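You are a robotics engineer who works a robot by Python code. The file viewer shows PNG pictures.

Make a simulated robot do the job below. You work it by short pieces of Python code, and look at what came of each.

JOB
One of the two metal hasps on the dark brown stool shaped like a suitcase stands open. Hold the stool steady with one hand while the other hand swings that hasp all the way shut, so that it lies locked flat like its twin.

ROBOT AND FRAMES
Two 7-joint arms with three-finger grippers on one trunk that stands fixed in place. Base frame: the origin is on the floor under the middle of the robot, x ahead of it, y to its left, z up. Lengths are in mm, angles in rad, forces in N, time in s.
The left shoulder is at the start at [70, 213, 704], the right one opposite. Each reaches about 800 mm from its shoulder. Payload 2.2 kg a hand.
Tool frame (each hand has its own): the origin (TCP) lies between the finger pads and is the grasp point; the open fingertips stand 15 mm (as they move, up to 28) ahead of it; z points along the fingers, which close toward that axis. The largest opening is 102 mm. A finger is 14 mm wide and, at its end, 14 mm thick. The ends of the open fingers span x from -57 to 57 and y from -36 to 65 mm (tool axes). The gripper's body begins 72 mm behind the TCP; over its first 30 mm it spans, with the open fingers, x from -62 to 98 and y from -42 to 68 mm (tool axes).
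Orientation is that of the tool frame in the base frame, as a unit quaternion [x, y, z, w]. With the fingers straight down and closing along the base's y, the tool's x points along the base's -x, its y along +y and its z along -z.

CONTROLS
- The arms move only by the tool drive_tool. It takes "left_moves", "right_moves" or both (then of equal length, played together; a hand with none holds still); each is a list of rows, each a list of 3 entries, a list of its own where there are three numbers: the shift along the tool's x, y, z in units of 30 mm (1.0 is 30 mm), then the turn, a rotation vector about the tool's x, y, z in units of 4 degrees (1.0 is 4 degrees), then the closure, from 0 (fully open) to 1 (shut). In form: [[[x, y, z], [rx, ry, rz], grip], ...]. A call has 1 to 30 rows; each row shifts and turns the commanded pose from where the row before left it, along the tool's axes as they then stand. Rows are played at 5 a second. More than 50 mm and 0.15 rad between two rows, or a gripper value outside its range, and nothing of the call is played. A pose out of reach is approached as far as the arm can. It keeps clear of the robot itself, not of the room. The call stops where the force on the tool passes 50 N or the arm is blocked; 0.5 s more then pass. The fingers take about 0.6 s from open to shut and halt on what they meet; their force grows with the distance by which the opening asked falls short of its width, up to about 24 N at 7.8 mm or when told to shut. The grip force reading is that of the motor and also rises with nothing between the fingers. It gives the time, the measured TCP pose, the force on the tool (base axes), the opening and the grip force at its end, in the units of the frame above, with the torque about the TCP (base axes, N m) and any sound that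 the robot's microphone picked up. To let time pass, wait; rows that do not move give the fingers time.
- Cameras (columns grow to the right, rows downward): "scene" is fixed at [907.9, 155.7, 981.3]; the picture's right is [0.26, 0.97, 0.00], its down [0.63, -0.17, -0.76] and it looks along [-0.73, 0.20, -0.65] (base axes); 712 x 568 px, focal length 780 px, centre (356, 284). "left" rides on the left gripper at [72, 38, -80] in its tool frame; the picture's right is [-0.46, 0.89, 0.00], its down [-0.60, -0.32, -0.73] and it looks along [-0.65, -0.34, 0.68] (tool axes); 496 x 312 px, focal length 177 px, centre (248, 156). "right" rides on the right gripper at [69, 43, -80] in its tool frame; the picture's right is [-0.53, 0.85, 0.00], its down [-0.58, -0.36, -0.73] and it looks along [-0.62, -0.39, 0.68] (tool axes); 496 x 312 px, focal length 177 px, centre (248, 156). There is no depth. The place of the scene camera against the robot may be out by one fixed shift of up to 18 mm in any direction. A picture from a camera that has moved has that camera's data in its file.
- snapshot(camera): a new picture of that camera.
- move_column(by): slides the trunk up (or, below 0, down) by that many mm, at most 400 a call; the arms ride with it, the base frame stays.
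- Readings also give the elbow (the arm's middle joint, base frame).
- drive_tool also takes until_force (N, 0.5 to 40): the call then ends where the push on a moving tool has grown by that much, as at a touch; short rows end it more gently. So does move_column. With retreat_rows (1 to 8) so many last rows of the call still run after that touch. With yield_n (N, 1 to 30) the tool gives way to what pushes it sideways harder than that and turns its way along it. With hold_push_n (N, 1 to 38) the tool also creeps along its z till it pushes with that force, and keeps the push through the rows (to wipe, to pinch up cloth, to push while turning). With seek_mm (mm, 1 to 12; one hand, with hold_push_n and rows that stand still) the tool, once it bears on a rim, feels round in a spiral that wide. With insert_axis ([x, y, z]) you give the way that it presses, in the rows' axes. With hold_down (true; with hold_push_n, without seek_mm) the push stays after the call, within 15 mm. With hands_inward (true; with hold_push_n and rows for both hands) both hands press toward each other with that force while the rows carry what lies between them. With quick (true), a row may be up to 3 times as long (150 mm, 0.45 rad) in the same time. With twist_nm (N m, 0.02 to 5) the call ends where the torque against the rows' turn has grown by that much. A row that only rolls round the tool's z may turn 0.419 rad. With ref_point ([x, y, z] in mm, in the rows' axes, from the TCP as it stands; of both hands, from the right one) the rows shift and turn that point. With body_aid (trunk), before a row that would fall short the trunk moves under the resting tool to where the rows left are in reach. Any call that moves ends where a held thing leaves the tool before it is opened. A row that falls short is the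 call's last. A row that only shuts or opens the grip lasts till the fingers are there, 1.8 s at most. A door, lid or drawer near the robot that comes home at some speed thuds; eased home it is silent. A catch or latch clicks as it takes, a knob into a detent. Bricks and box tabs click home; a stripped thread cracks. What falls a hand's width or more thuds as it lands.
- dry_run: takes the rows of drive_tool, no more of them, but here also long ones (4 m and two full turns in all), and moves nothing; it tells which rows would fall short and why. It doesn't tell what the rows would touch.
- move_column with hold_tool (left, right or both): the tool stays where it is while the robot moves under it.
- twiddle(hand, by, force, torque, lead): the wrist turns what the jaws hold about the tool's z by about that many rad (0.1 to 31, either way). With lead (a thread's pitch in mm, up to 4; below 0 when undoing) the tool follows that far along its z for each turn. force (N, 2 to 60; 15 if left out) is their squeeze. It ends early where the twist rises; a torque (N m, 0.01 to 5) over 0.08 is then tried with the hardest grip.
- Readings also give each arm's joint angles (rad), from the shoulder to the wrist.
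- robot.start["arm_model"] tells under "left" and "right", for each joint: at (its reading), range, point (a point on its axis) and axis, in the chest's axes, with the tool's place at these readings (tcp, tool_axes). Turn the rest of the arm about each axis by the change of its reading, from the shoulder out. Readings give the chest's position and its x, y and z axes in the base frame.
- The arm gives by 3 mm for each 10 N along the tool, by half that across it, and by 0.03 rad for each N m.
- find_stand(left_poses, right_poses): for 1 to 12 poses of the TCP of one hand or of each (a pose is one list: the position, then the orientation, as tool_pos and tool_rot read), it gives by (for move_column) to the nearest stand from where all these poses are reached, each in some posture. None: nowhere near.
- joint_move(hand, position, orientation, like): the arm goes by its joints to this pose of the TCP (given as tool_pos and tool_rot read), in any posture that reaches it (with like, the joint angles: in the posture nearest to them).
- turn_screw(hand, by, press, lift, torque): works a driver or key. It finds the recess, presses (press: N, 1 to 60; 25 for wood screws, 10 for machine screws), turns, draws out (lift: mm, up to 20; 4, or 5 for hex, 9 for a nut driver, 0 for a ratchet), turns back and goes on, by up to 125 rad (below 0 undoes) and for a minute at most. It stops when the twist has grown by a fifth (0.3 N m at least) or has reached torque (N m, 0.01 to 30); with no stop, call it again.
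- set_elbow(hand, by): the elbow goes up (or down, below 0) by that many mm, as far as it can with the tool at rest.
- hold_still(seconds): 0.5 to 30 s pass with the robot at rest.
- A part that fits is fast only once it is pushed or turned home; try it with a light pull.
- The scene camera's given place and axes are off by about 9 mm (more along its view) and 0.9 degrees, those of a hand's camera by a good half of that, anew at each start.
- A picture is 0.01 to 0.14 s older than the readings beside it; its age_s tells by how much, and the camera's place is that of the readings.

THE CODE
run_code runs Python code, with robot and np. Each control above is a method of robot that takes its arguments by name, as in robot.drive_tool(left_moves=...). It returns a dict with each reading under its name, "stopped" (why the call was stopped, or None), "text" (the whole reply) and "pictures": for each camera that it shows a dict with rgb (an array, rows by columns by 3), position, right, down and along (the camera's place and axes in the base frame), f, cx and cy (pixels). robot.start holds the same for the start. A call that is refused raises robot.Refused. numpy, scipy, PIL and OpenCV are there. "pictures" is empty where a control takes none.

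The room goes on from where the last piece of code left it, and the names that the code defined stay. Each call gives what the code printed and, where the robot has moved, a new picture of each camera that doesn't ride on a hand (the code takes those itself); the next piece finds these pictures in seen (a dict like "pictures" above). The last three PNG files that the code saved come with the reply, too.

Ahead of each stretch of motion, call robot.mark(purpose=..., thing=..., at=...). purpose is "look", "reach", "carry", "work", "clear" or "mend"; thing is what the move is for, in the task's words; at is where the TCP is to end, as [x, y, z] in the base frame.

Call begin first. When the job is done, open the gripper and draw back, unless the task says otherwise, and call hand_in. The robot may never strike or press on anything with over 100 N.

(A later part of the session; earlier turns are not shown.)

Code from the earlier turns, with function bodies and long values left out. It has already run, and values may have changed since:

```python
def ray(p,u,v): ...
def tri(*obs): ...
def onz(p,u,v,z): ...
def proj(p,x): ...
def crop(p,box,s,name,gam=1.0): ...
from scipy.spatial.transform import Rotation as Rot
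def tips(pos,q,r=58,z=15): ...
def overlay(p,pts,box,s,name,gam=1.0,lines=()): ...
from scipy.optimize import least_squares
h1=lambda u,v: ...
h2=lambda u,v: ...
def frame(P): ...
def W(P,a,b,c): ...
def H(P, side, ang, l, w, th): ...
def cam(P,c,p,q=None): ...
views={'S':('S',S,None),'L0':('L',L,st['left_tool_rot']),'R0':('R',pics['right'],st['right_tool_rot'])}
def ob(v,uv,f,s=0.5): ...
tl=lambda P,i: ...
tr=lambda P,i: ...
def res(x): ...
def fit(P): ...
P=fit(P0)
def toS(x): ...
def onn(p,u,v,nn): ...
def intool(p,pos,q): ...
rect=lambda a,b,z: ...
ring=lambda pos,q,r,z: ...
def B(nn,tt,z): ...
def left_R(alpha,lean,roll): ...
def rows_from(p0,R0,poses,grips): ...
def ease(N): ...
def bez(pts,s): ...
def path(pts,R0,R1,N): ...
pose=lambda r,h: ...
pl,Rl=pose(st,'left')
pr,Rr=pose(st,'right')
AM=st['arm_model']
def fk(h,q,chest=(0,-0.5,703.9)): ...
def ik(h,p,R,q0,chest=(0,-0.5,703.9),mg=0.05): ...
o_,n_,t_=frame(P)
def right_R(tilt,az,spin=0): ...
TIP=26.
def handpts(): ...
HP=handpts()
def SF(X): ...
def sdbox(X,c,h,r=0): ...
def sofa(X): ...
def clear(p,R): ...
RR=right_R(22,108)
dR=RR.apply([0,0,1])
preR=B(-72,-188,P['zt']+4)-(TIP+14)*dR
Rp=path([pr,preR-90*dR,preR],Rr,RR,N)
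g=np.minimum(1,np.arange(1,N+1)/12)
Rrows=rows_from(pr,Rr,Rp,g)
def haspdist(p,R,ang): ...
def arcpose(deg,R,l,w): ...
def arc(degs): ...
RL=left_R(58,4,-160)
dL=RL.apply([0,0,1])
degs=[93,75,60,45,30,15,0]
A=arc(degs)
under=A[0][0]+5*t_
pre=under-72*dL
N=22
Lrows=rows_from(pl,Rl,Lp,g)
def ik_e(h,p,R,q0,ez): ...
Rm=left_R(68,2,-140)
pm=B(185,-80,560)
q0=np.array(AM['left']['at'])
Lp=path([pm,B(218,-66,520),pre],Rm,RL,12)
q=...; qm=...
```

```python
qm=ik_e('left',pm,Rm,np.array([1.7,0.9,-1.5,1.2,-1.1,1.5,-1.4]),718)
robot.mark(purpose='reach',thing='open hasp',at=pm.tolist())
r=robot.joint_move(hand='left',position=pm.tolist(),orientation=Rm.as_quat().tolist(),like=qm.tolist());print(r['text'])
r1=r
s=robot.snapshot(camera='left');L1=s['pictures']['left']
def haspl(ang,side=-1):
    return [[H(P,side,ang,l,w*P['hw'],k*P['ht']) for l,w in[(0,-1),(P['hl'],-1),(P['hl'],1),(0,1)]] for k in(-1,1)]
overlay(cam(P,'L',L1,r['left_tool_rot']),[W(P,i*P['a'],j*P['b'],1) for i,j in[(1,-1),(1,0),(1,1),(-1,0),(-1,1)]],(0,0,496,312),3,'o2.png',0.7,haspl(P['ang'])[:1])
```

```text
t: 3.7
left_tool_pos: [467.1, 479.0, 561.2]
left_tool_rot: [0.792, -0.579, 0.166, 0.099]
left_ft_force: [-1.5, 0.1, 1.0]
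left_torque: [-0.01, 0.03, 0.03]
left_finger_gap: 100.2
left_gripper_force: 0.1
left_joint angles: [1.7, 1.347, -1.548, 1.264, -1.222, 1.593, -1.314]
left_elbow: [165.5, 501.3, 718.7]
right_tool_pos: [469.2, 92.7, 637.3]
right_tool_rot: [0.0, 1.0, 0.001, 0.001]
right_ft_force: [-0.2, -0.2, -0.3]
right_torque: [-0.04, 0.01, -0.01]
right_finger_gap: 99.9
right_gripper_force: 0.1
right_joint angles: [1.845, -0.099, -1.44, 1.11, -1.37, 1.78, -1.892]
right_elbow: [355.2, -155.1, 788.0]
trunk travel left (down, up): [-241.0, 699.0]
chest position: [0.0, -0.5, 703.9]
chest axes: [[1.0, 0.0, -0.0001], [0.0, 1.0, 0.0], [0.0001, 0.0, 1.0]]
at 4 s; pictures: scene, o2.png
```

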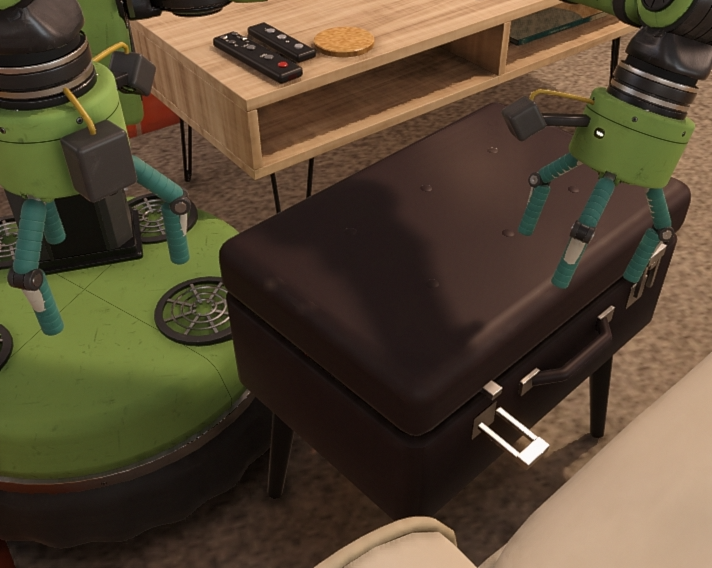

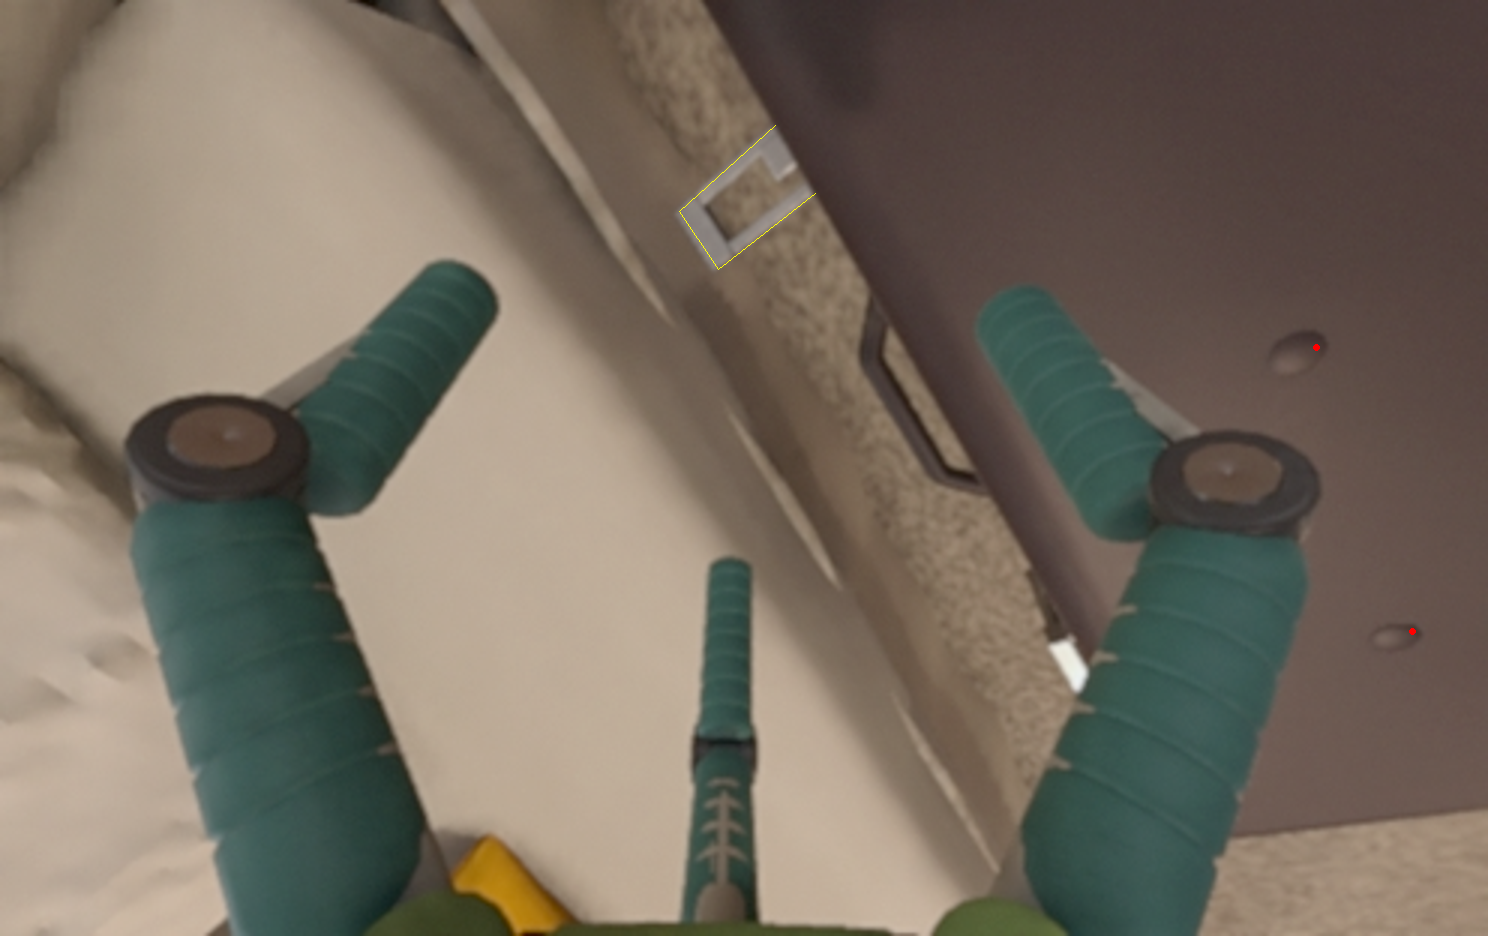

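```python
views['L1']=('L',L1,r1['left_tool_rot'])
S1=seen['scene']
ob('L1',(1297/3,353/3),lambda P:W(P,P['a'],0,1),2);ob('L1',(1395/3,636/3),lambda P:W(P,P['a'],P['b'],1),2)
ob('L1',(677/3,211/3),lambda P:H(P,-1,P['ang'],P['hl'],-P['hw'],-P['ht']),0.8)
ob('L1',(716/3,271/3),lambda P:H(P,-1,P['ang'],P['hl'],P['hw'],-P['ht']),0.8)
ob('L1',(1048/3,645/3),lambda P:H(P,1,0,P['hl'],-P['hw'],P['ht']),1.2)
ob('L1',(1078/3,693/3),lambda P:H(P,1,0,P['hl'],P['hw'],P['ht']),1.2)
Pold=dict(P);P=fit(P)
print('hinge',H(P,-1,0,0,0,0),'tip',H(P,-1,P['ang'],P['hl'],0,0))
C={k:cam(P,*v) for k,v in views.items()}
for z in [280,320,360]:
    print(z,'L0',[toS(onz(C['L0'],u/3,v/3,z)) for u,v in[(870,492),(1250,205),(1480,50)]],'L1',[toS(onz(C['L1'],u/3,v/3,z)) for u,v in[(460,10),(620,240),(790,510),(950,790)]])
p,R=pose(r1,'left')
overlay(cam(P,'S',S1),list(p+R.apply(HP['cam']))+tips(p,R.as_quat()),(440,0,712,300),4,'o1.png',0.7,[ring(p,R.as_quat(),rr,z) for rr,z in[(42,-80),(42,-130)]])
```

```text
cost 21.060447284445846 127
{'cx': (267.172, 0.647), 'cy': (463.075, 0.732), 'zt': (467.742, 1.157), 'yaw': (0.487, 0.003), 'a': (59.738, 0.291), 'b': (120.184, 0.507), 'D': (157.443, 0.538), 'th': (140.686, 0.453), 'pw': (17.219, 0.288), 'pz1': (-90.678, 0.8), 'pz0': (-123.53, 0.861), 'hn': (163.372, 0.503), 'hz': (-100.093, 0.757), 'hw': (16.91, 0.201), 'hl': (60.283, 0.487), 'hr': (-0.978, 0.488), 'ht': (4.569, 0.265), 'ang': (1.632, 0.013), 'eb': (12.901, 0.458), 'kn': (167.606, 0.636), 'kw': (7.218, 0.382), 'kz': (-55.344, 0.813), 'kz0': (-62.036, 1.04), 'gt0': (55.467, 0.524), 'gt1': (84.676, 0.553), 'gn': (160.398, 0.553), 'gz': (-94.349, 0.761), 'fr': (58.042, 0.363), 'fz': (13.88, 0.911), 'Sx': (15.754, 2.248), 'Sy': (4.172, 2.829), 'Sz': (-4.01, 2.414), 'Srx': (-0.008, 0.003), 'Sry':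 (-0.001, 0.003), 'Srz': (-0.005, 0.004), 'Lx': (-0.927, 0.812), 'Ly': (-2.1, 0.899), 'Lz': (5.55, 1.346), 'Lrx': (-0.005, 0.004), 'Lry': (0.008, 0.004), 'Lrz': (-0.011, 0.003), 'Rx': (3.22, 1.276), 'Ry': (-3.335, 1.234), 'Rz': (2.055, 1.699), 'Rrx': (0.001, 0.008), 'Rry': (0.003, 0.008), 'Rrz': (0.003, 0.007)}
[-0.7 -0.7  0.4  0.  -0.3  0.6  0.3 -0.   0.2  0.1  0.4  0.2  0.7  0.2
 -1.1  0.   1.1  0.1 -1.   0.4  0.4 -0.1 -1.  -0.5  0.9  0.5 -0.4 -0.3
 -0.1 -0.1 -0.3  0.   0.4  0.1  0.3  0.  -0.   0.6 -0.5 -0.2  0.6 -0.3
 -0.7 -0.1  0.9 -0.4 -0.1  1.  -0.4 -0.3  0.5 -0.3  0.1 -0.1  0.9  1.
 -1.7 -0.4  0.1  0.4 -0.1 -0.3  0.1 -0.1 -0.2  0.  -1.1  0.2 -0.9 -1.1
 -0.6 -0.5  0.6  0.8  0.4  0.5  0.3 -0.1 -0.3  0.7 -0.4 -0.1 -0.4  0.
 -0.1 -0.  -0.4 -0.2 -0.  -0.  -0.  -0.5 -0.3 -0.6  0.9  0.   0.2 -0.5
 -0.2  0.5 -0.3 -0.2  1.3  0.1  0.3 -1.   1.3  0.3 -0.3 -0.6 -0.1 -0.4
 -0.3 -0.6  1.6 -0.6  1.  -1.4  0.9 -1.   0.6  0.1  0.3  0.3  0.7 -0.6
 -0.2]
hinge [477.36907688 415.1144868  367.64894836] tip [530.55452275 443.25085196 363.9509423 ]
280 L0 [array([ 338., -380.,  280.]), array([336.,  16., 280.]), array([349., 137., 280.])] L1 [array([ 292., -339.,  280.]), array([ 294., -182.,  280.]), array([309.,  58., 280.]), array([348., 427., 280.])]
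320 L0 [array([ 299., -351.,  320.]), array([298.,   7., 320.]), array([309., 116., 320.])] L1 [array([ 276., -315.,  320.]), array([ 278., -174.,  320.]), array([291.,  40., 320.]), array([326., 370., 320.])]
360 L0 [array([ 261., -321.,  360.]), array([260.,  -2., 360.]), array([270.,  95., 360.])] L1 [array([ 260., -290.,  360.]), array([ 261., -167.,  360.]), array([273.,  22., 360.]), array([304., 312., 360.])]
at 4 s; pictures: o1.png
```

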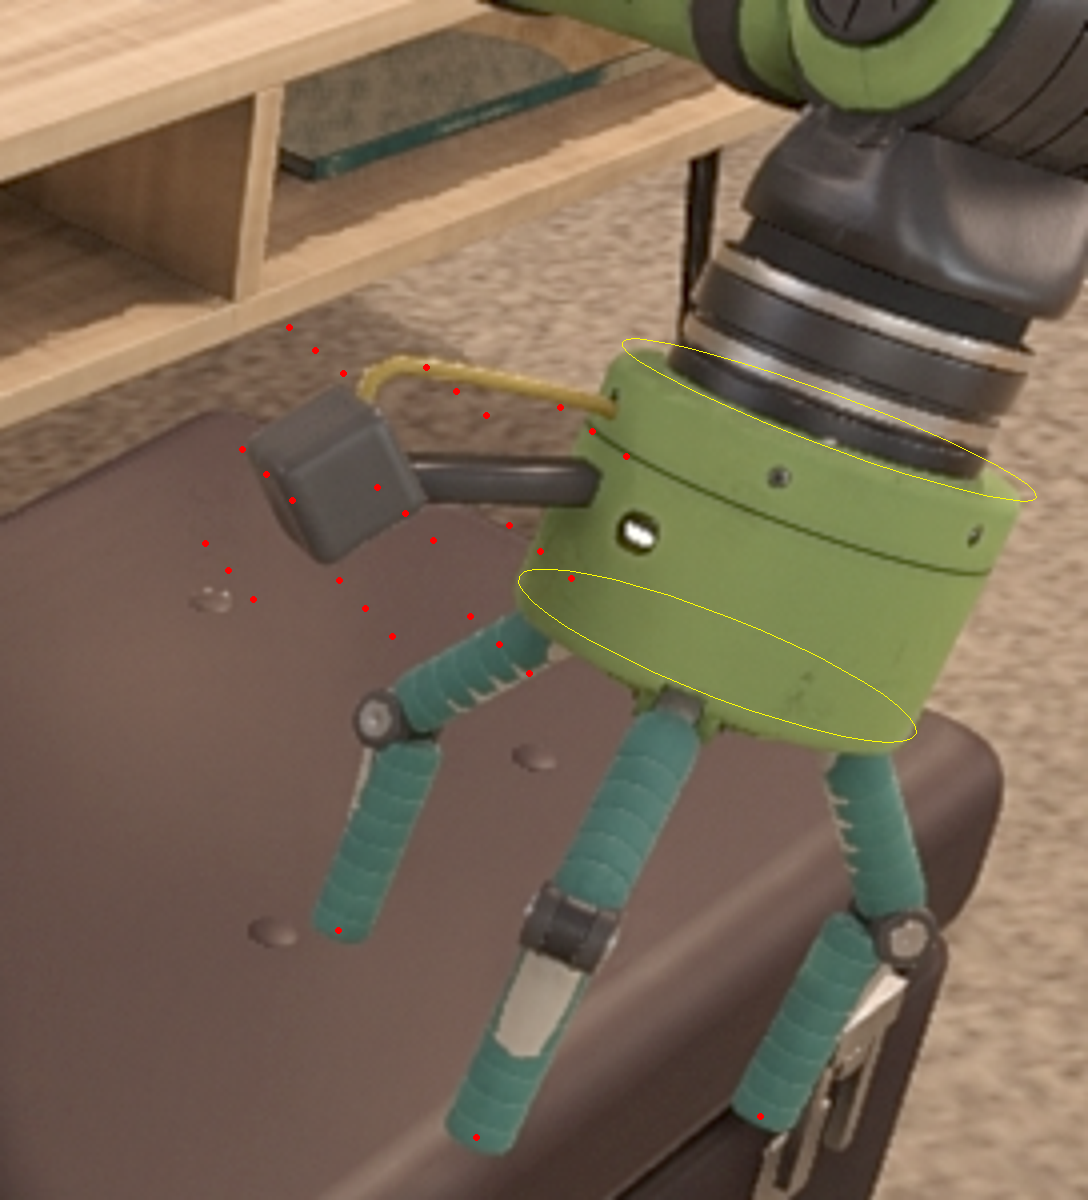

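```python
o_,n_,t_=frame(P)
RL=left_R(58,4,-160);dL=RL.apply([0,0,1])
A=arc(degs);under=A[0][0]+5*t_;pre=under-72*dL
preR=B(-72,-188,P['zt']+4)-(TIP+14)*dR
pl,Rl=pose(r1,'left');pr,Rr1=pose(r1,'right')
N=14
Lp=path([pl,B(218,-64,510),pre],Rl,RL,N);Rp=path([pr,preR-90*dR,preR],Rr1,RR,N)
g=np.minimum(1,np.arange(1,N+1)/4)
Lrows=rows_from(pl,Rl,Lp,g);Rrows=rows_from(pr,Rr1,Rp,np.minimum(1,np.arange(1,N+1)/7))
d=robot.dry_run(left_moves=rows_from(pl,Rl,Lp+[(under,RL)]+A,1),right_moves=rows_from(pr,Rr1,Rp+[(preR+14*dR,RR)]*8,1))['text'];print(d)
if d.startswith('every row'):
    robot.mark(purpose='reach',thing='dark brown stool shaped like a suitcase',at=preR.tolist())
    r2=robot.drive_tool(left_moves=Lrows,right_moves=Rrows);print(r2['text']);print(pre,preR)
    L2=robot.snapshot(camera='left')['pictures']['left'];S2=robot.snapshot(camera='scene')['pictures']['scene']
    p,R=pose(r2,'left')
    overlay(cam(P,'L',L2,r2['left_tool_rot']),tips(p,R.as_quat(),8,TIP),(0,0,496,312),3,'o2.png',0.7,haspl(P['ang'])[:1])
    overlay(cam(P,'S',S2),tips(p,R.as_quat(),8,TIP),(440,200,712,480),4,'o1.png',0.7)
```

```text
every row is in reach
t: 7.0
left_tool_pos: [486.6, 506.1, 421.2]
left_tool_rot: [0.858, -0.431, 0.202, 0.191]
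left_ft_force: [-0.3, -0.1, -0.3]
left_torque: [0.0, 0.0, 0.01]
left_finger_gap: 0.1
left_gripper_force: 23.8
left_joint angles: [1.3, 1.161, -1.557, 0.761, -0.902, 1.401, -1.461]
left_elbow: [212.0, 476.7, 662.8]
right_tool_pos: [292.4, 249.7, 510.0]
right_tool_rot: [0.002, 0.982, 0.181, -0.056]
right_ft_force: [-1.0, -0.4, 0.1]
right_torque: [0.01, 0.01, 0.0]
right_finger_gap: 0.0
right_gripper_force: 23.6
right_joint angles: [1.545, -0.276, -1.536, 1.527, -1.571, 1.229, -1.34]
right_elbow: [352.8, -103.5, 696.7]
left joints allow a turn about the tool's z of: [1.571, -4.538]
right joints allow a turn about the tool's z of: [4.363, -1.571]
trunk travel left (down, up): [-241.0, 699.0]
chest position: [0.0, -0.6, 703.9]
chest axes: [[1.0, 0.0, 0.0], [0.0, 1.0, 0.0002], [0.0, -0.0002, 1.0]]
[488.29477296 506.65418338 423.12968482] [295.99270201 248.97487976 508.838101  ]
at 7 s; pictures: scene, o2.png, o1.png
```

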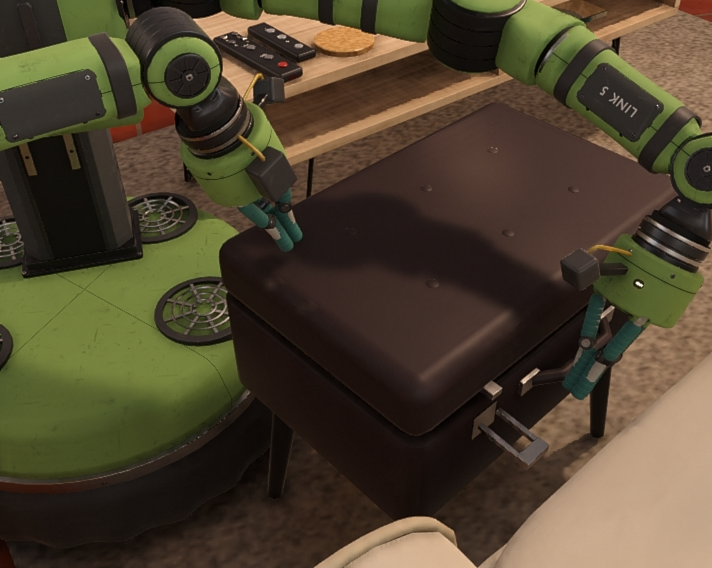

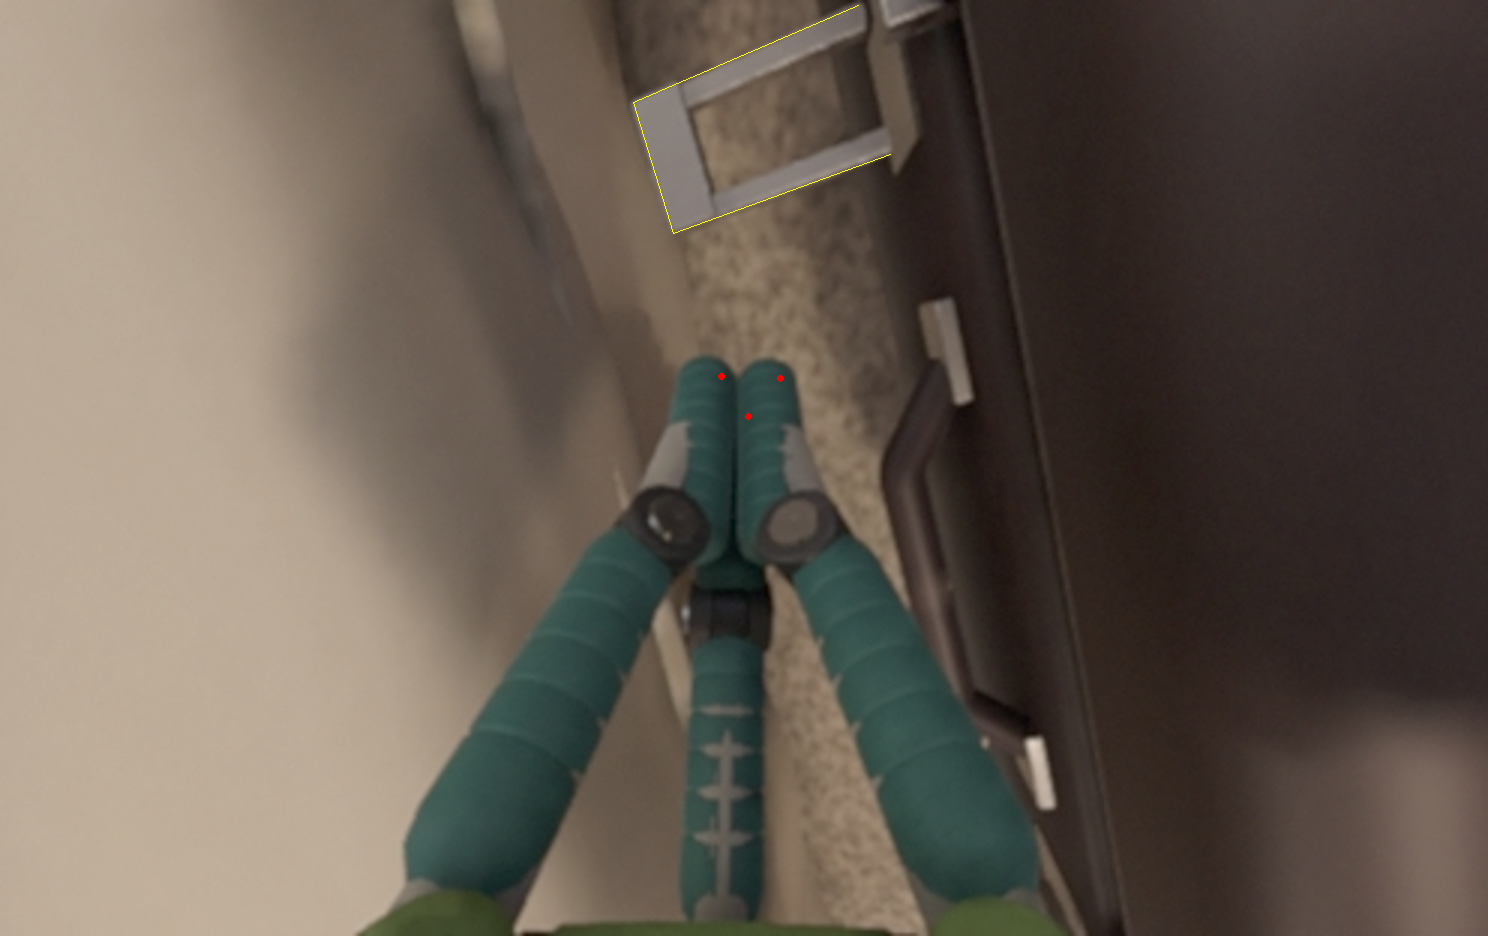

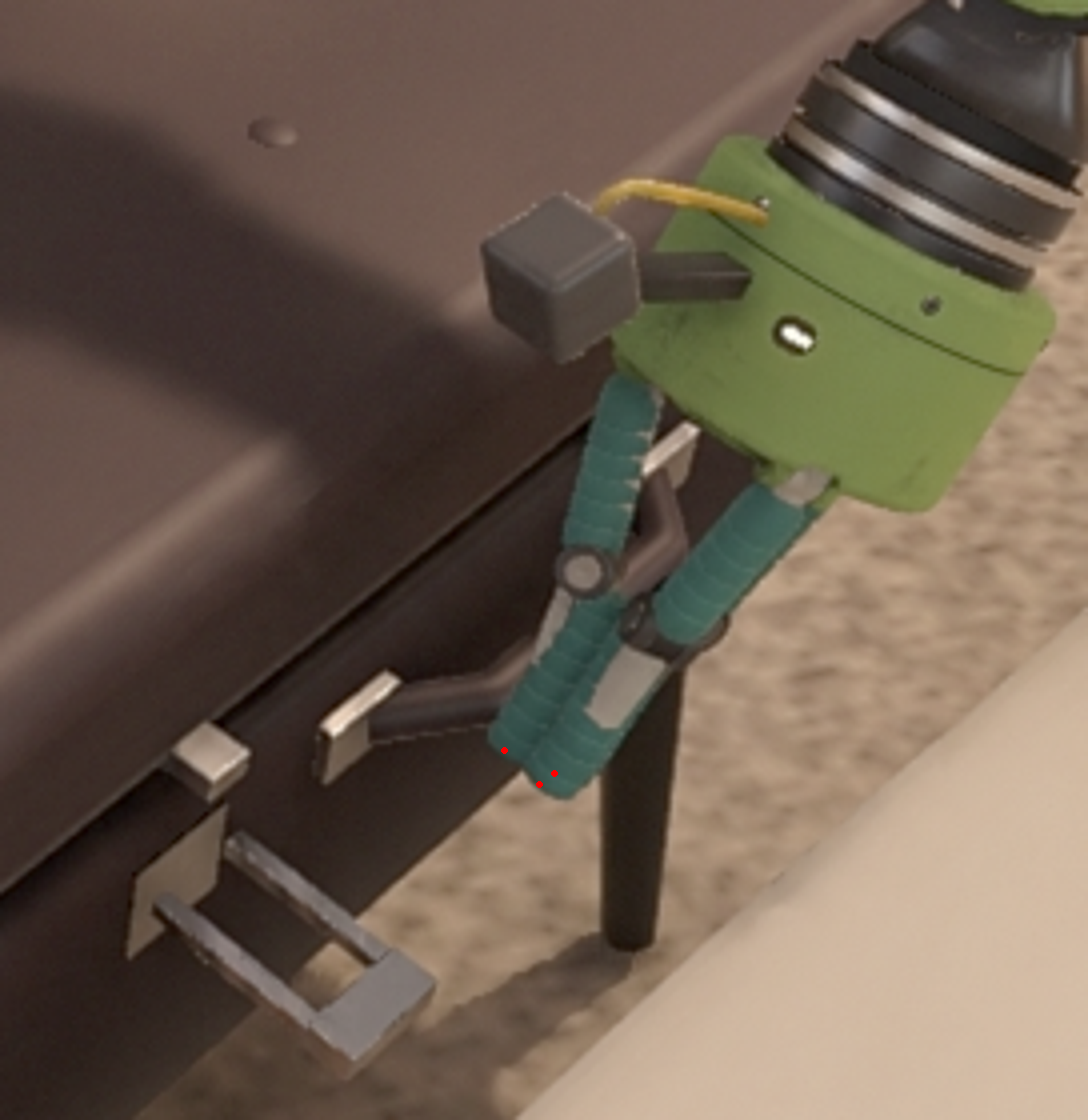

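```python
def play(p,R,rows,k):
    for s,w,_ in rows:
        dRr=np.radians(np.array(w)*4);p=p+(R*Rot.from_rotvec(dRr*k)).apply(np.array(s)*30);R=R*Rot.from_rotvec(dRr)
    return p.round(1)
for k in(0,.5,1):print(k,play(pl,Rl,Lrows,k),play(pr,Rr1,Rrows,k))
robot.mark(purpose='work',thing='hold the stool steady',at=(preR+16*dR).tolist())
z=[0,0,0]
r3=robot.drive_tool(right_moves=[[[0,0,0.17],z,1],[[0,0,0.13],z,1]]+[[z,z,1]]*4,hold_push_n=20,hold_down=True);print(r3['text'])
p,R=pose(r3,'right');print((p+R.apply(HP['fing']))[:,2].min())
```

```text
0 [488.3 506.7 423.1] [296.  249.  508.8]
0.5 [487.5 505.7 422.8] [295.4 250.8 511.8]
1 [486.6 504.7 422.5] [294.9 252.5 514.9]
t: 8.3
left_tool_pos: [487.9, 505.3, 421.9]
left_tool_rot: [0.858, -0.432, 0.203, 0.19]
left_ft_force: [0.7, -0.1, -0.3]
left_mean force: [-0.11, -0.07, -0.1]
left_torque: [0.01, 0.01, 0.03]
left_finger_gap: 0.1
left_gripper_force: 24.2
left_joint angles: [1.3, 1.157, -1.557, 0.756, -0.904, 1.403, -1.463]
left_elbow: [212.0, 476.7, 662.8]
right_tool_pos: [291.1, 254.7, 497.4]
right_tool_rot: [0.002, 0.982, 0.181, -0.053]
right_ft_force: [1.9, -7.2, 18.3]
right_mean force: [1.12, -8.86, 20.24]
right_still pressing with: 20
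right_torque: [-0.25, -0.15, -0.05]
right_finger_gap: 0.0
right_gripper_force: 23.7
right_joint angles: [1.525, -0.3, -1.562, 1.499, -1.59, 1.211, -1.342]
right_elbow: [347.8, -97.8, 692.2]
right joints allow a turn about the tool's z of: [4.363, -1.571]
trunk travel left (down, up): [-241.0, 699.0]
chest position: [-0.7, -0.5, 704.6]
chest axes: [[1.0, 0.0, 0.0012], [0.0, 1.0, 0.0018], [-0.0012, -0.0018, 1.0]]
468.5100072306311
at 8 s; pictures: scene
```

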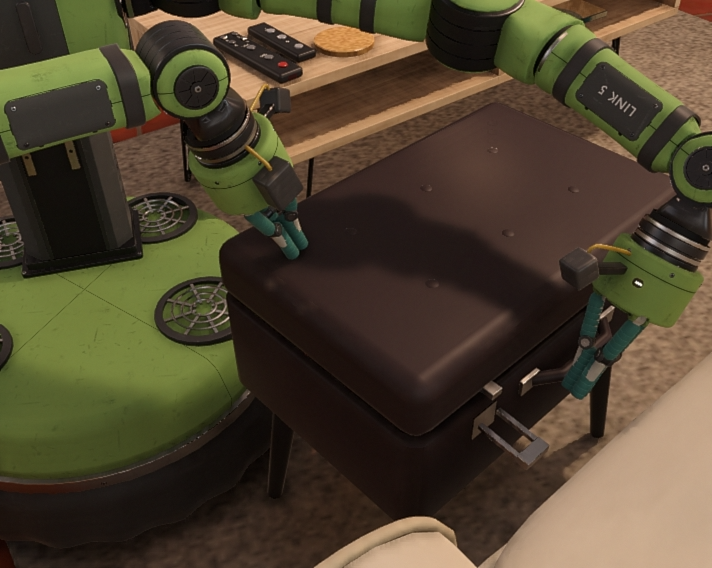

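```python
pl,Rl=pose(r3,'left')
under=A[0][0]+5*t_+2*dL
Lp=path([pl,under],Rl,RL,8)
print([round(haspdist(p,R,P['ang'])[0],1) for p,R in Lp],clear(under,RL))
robot.mark(purpose='reach',thing='open hasp',at=under.tolist())
r4=robot.drive_tool(left_moves=rows_from(pl,Rl,Lp,1),until_force=6);print(r4['text']);print(under)
def look(r,ang):
    Lx=robot.snapshot(camera='left')['pictures']['left'];Sx=robot.snapshot(camera='scene')['pictures']['scene']
    p,R=pose(r,'left')
    overlay(cam(P,'L',Lx,r['left_tool_rot']),[],(100,0,400,250),4,'o2.png',0.7,haspl(ang)[:1])
    overlay(cam(P,'S',Sx),[],(430,280,680,500),4,'o1.png',0.7,haspl(ang)[:1]);return Lx,Sx
L4,S4=look(r4,P['ang'])
```

```text
[np.float64(44.8), np.float64(36.5), np.float64(26.2), np.float64(15.4), np.float64(7.6), np.float64(3.3), np.float64(3.3), np.float64(3.4)] {'stool': (10, 'box'), 'handle': (23, 'knuck'), 'sofa': (16, 'body')}
t: 12.4
left_tool_pos: [503.4, 470.5, 360.7]
left_tool_rot: [0.86, -0.428, 0.203, 0.188]
left_ft_force: [0.1, -0.3, -0.2]
left_torque: [0.01, 0.02, -0.01]
left_finger_gap: 0.1
left_gripper_force: 24.0
left_joint angles: [1.162, 1.068, -1.545, 0.75, -0.86, 1.251, -1.471]
left_elbow: [227.6, 464.8, 638.9]
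right_tool_pos: [291.1, 254.7, 497.4]
right_tool_rot: [0.002, 0.982, 0.181, -0.054]
right_ft_force: [0.7, -7.2, 18.2]
right_still pressing with: 20
right_torque: [-0.23, -0.14, -0.04]
right_finger_gap: 0.0
right_gripper_force: 24.0
right_joint angles: [1.525, -0.3, -1.562, 1.499, -1.59, 1.211, -1.342]
right_elbow: [347.8, -97.8, 692.2]
left joints allow a turn about the tool's z of: [1.571, -4.712]
trunk travel left (down, up): [-241.0, 699.0]
chest position: [-0.7, -0.4, 704.7]
chest axes: [[1.0, 0.0, 0.0011], [0.0, 1.0, 0.0017], [-0.0011, -0.0017, 1.0]]
[502.02453334 469.66233403 360.52699509]
at 12 s; pictures: scene, o2.png, o1.png
```

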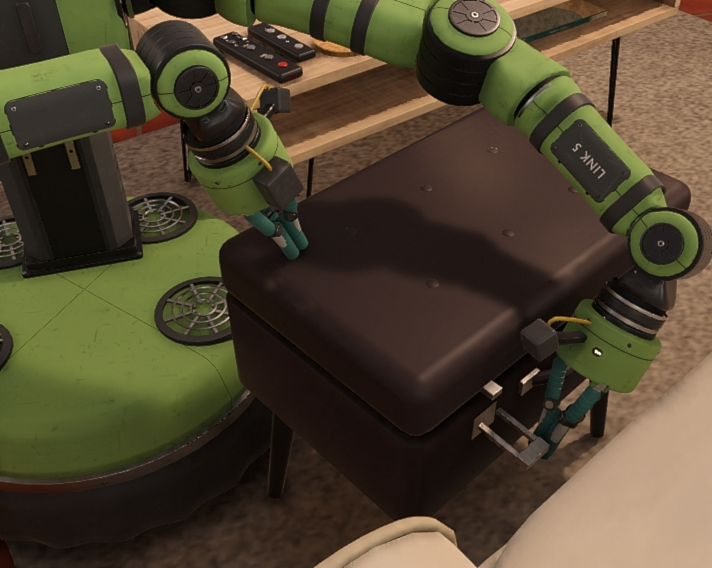

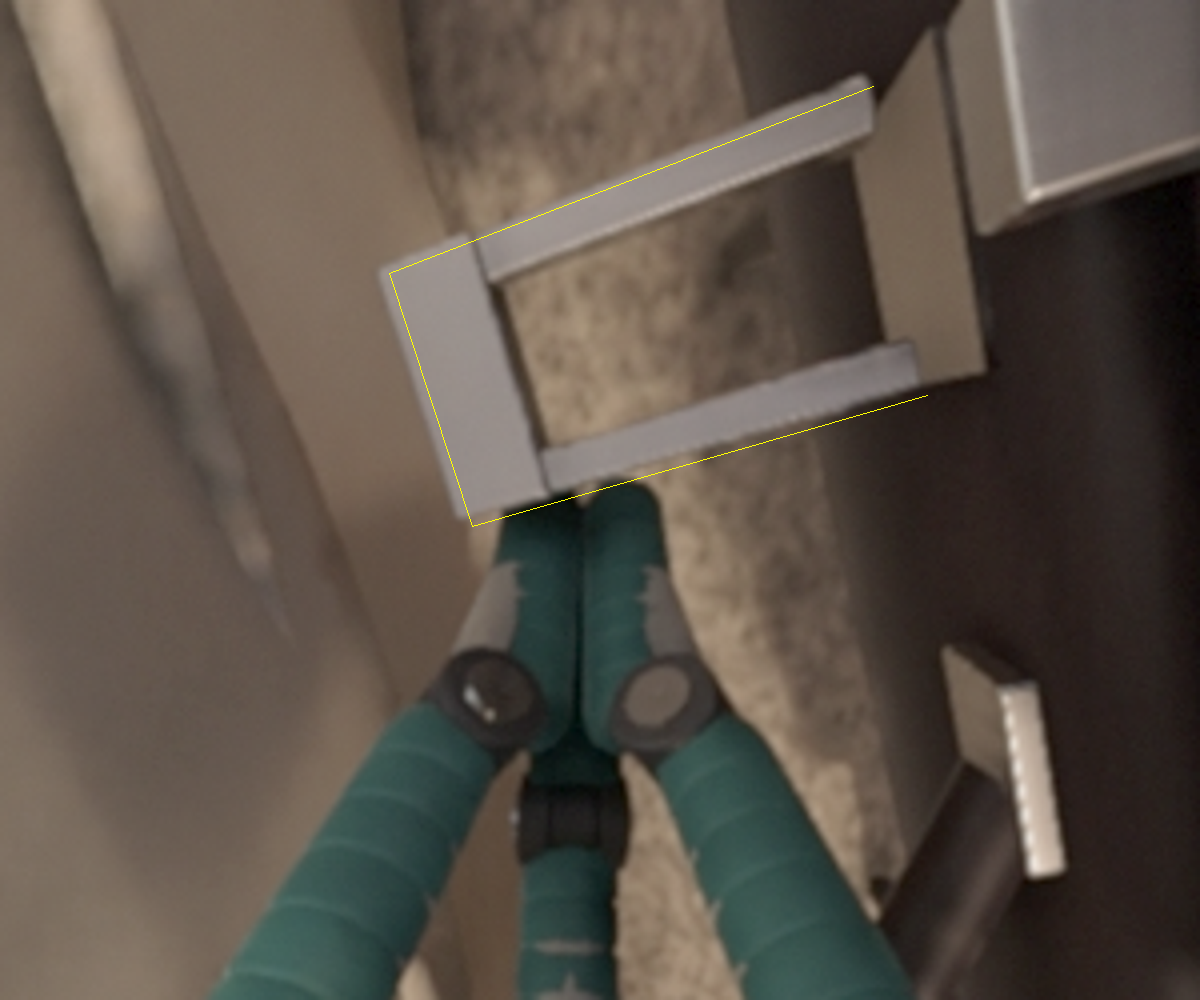

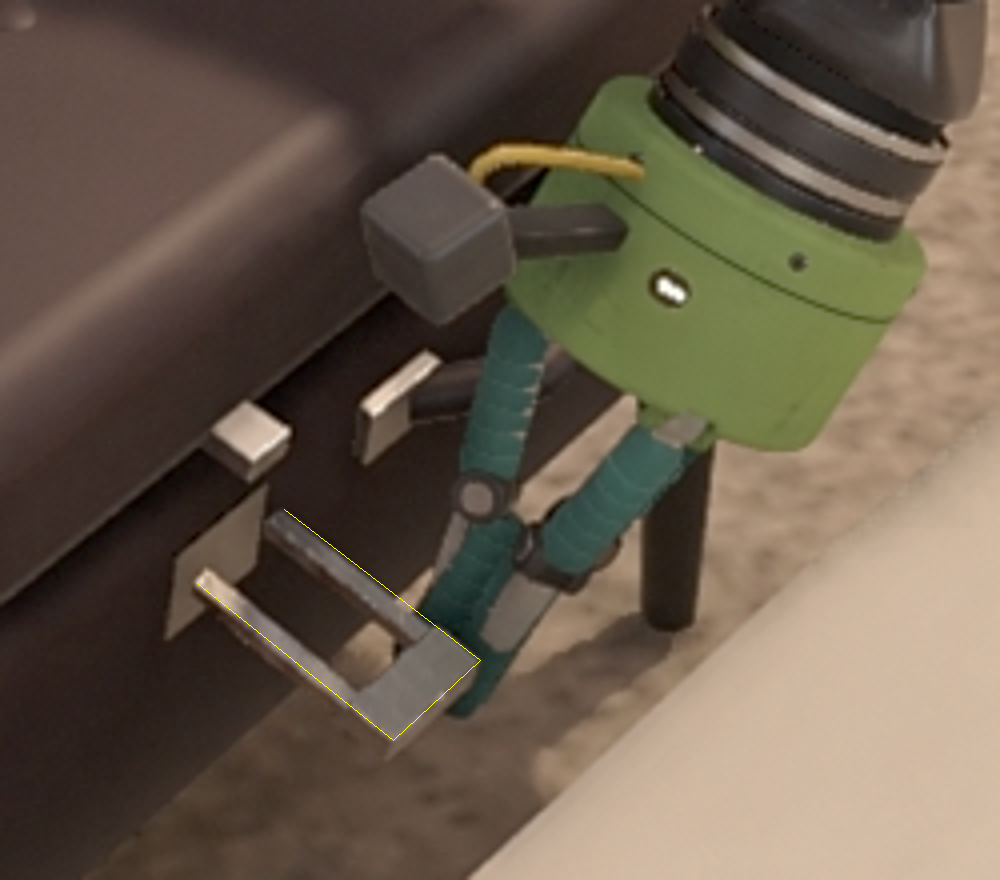

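```python
pl,Rl=pose(r4,'left')
dg=[93,84,75,66,57,48,39,30,21]
A2=[(p-2*t_,R) for p,R in arc(dg)]
Ps=np.array([p for p,_ in A2]);Ps[1:-1]=0.25*Ps[:-2]+0.5*Ps[1:-1]+0.25*Ps[2:]
A2=[(p,R) for p,(_,R) in zip(Ps,A2)]
robot.mark(purpose='work',thing='swing the open hasp shut',at=A[-1][0].tolist())
r5=robot.drive_tool(left_moves=rows_from(pl,Rl,A2,1),until_force=14);print(r5['text']);print(A2[-1][0])
L5,S5=look(r5,np.radians(21))
```

```text
t: 15.9
left_tool_pos: [505.6, 449.9, 425.6]
left_tool_rot: [0.85, -0.444, 0.17, 0.226]
left_ft_force: [-0.6, 0.0, 0.0]
left_torque: [-0.01, -0.01, -0.03]
left_finger_gap: 0.1
left_gripper_force: 24.3
left_joint angles: [1.363, 1.08, -1.628, 0.82, -0.897, 1.424, -1.346]
left_elbow: [234.5, 467.3, 669.4]
right_tool_pos: [291.1, 254.7, 497.4]
right_tool_rot: [0.002, 0.982, 0.181, -0.054]
right_ft_force: [1.9, -8.0, 17.5]
right_still pressing with: 20
right_torque: [-0.22, -0.16, -0.07]
right_finger_gap: 0.0
right_gripper_force: 23.2
right_joint angles: [1.525, -0.3, -1.562, 1.499, -1.59, 1.211, -1.342]
right_elbow: [347.8, -97.8, 692.2]
left joints allow a turn about the tool's z of: [1.571, -4.538]
trunk travel left (down, up): [-241.0, 699.0]
chest position: [-0.7, -0.5, 704.7]
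chest axes: [[1.0, 0.0, 0.0013], [0.0, 1.0, 0.0018], [-0.0013, -0.0018, 1.0]]
[505.85672108 450.04558583 425.72124712]
at 16 s; pictures: scene, o2.png, o1.png
```

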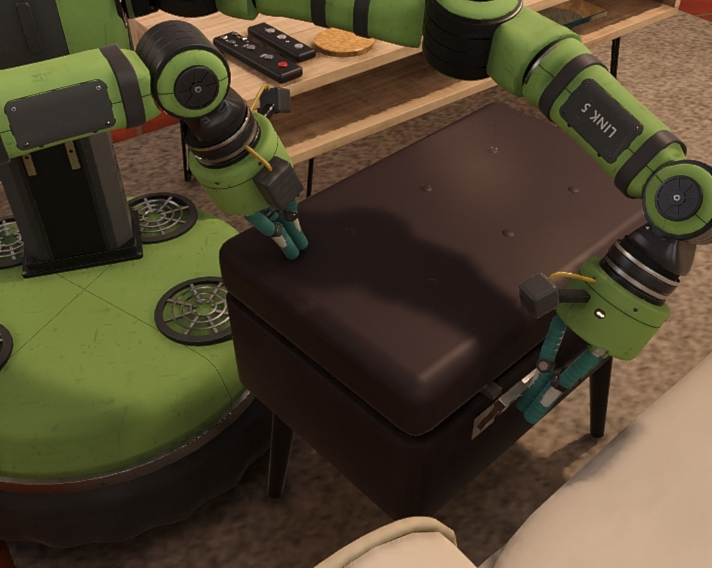

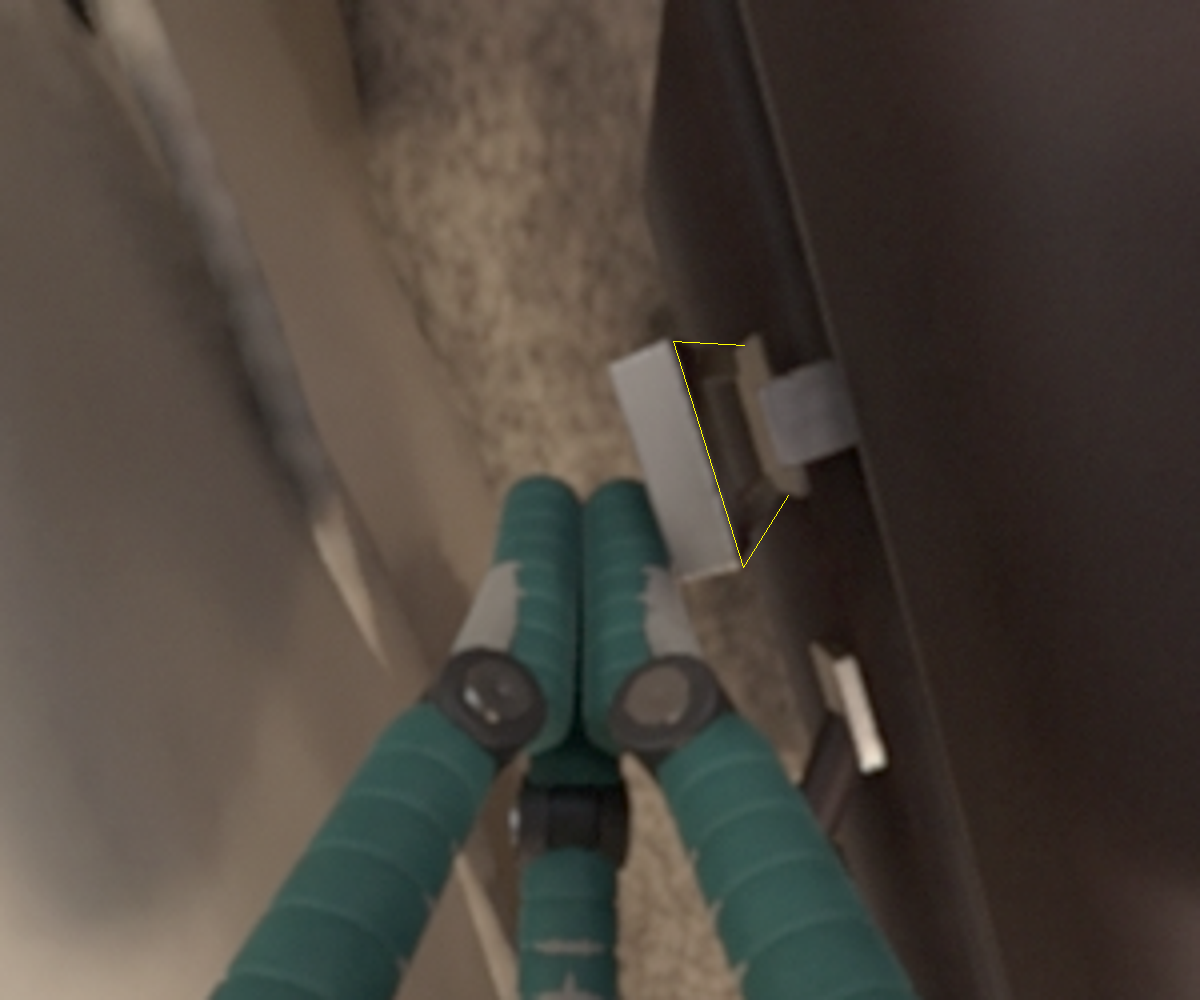

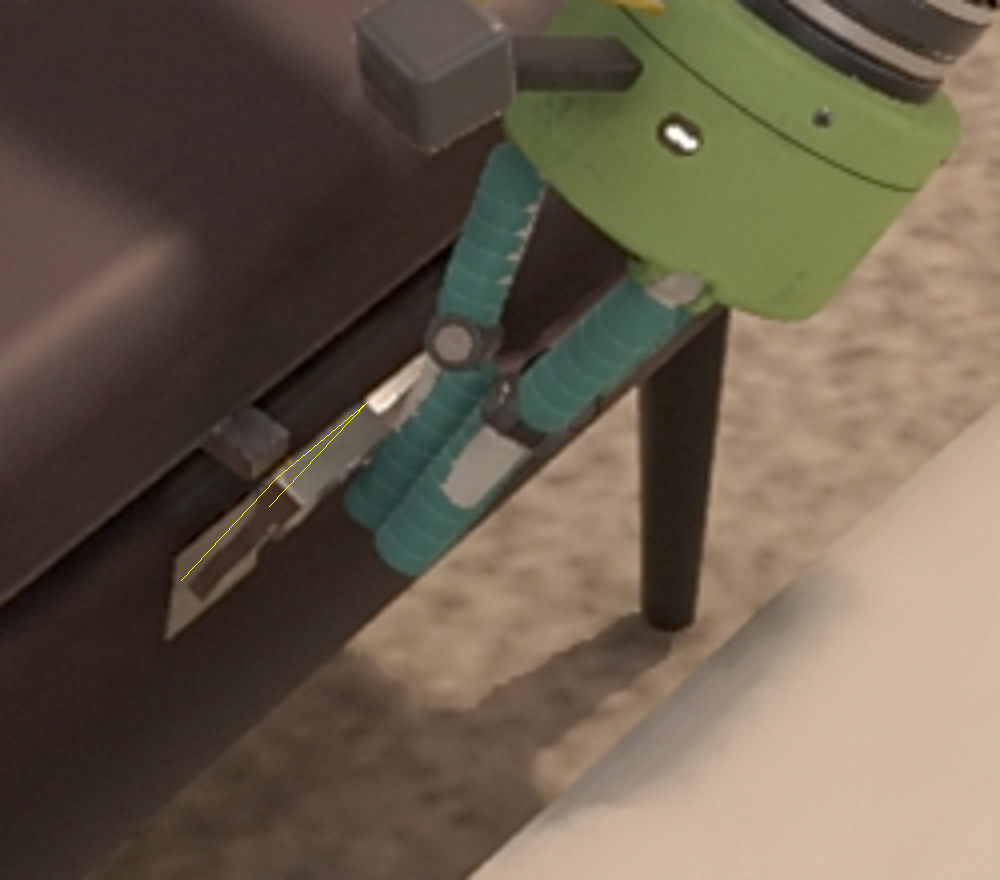

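```python
pl,Rl=pose(r5,'left')
A3=[(p-2*t_,R) for p,R in arc([17,13,9.5,6.5,4,2,0])]
pe,Re=A3[-1]
A3+=[(pe-k*n_,Re) for k in(1.3,2.6,3.9,5.2)]
print(clear(*A3[-1]))
robot.mark(purpose='work',thing='press the hasp shut',at=pe.tolist())
r6=robot.drive_tool(left_moves=rows_from(pl,Rl,A3,1),until_force=12);print(r6['text']);print(pe,(pose(r6,'left')[0]-pe)@n_)
L6,S6=look(r6,0)
```

```text
{'stool': (7, 'knuck'), 'handle': (64, 'fing'), 'sofa': (47, 'body')}
t: 18.3
left_tool_pos: [490.2, 441.1, 438.6]
left_tool_rot: [0.847, -0.444, 0.169, 0.239]
left_ft_force: [8.6, 5.4, 0.6]
left_torque: [0.06, -0.15, 0.14]
left_finger_gap: 0.1
left_gripper_force: 24.3
left_joint angles: [1.386, 1.162, -1.623, 0.972, -0.906, 1.419, -1.276]
left_elbow: [213.9, 479.3, 677.3]
right_tool_pos: [291.2, 254.7, 497.4]
right_tool_rot: [0.002, 0.982, 0.181, -0.054]
right_ft_force: [0.5, -8.1, 17.8]
right_still pressing with: 20
right_torque: [-0.24, -0.14, -0.03]
right_finger_gap: 0.0
right_gripper_force: 24.1
right_joint angles: [1.525, -0.3, -1.562, 1.499, -1.59, 1.213, -1.342]
right_elbow: [347.8, -97.8, 692.2]
left joints allow a turn about the tool's z of: [1.745, -4.363]
trunk travel left (down, up): [-241.0, 699.0]
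chest position: [-0.4, -0.3, 704.7]
chest axes: [[1.0, 0.0, 0.0008], [0.0, 1.0, 0.0015], [-0.0008, -0.0015, 1.0]]
heard: click
[491.7047352  440.20749907 439.21636983] -0.9127290027242965
at 18 s; pictures: scene, o2.png, o1.png
```

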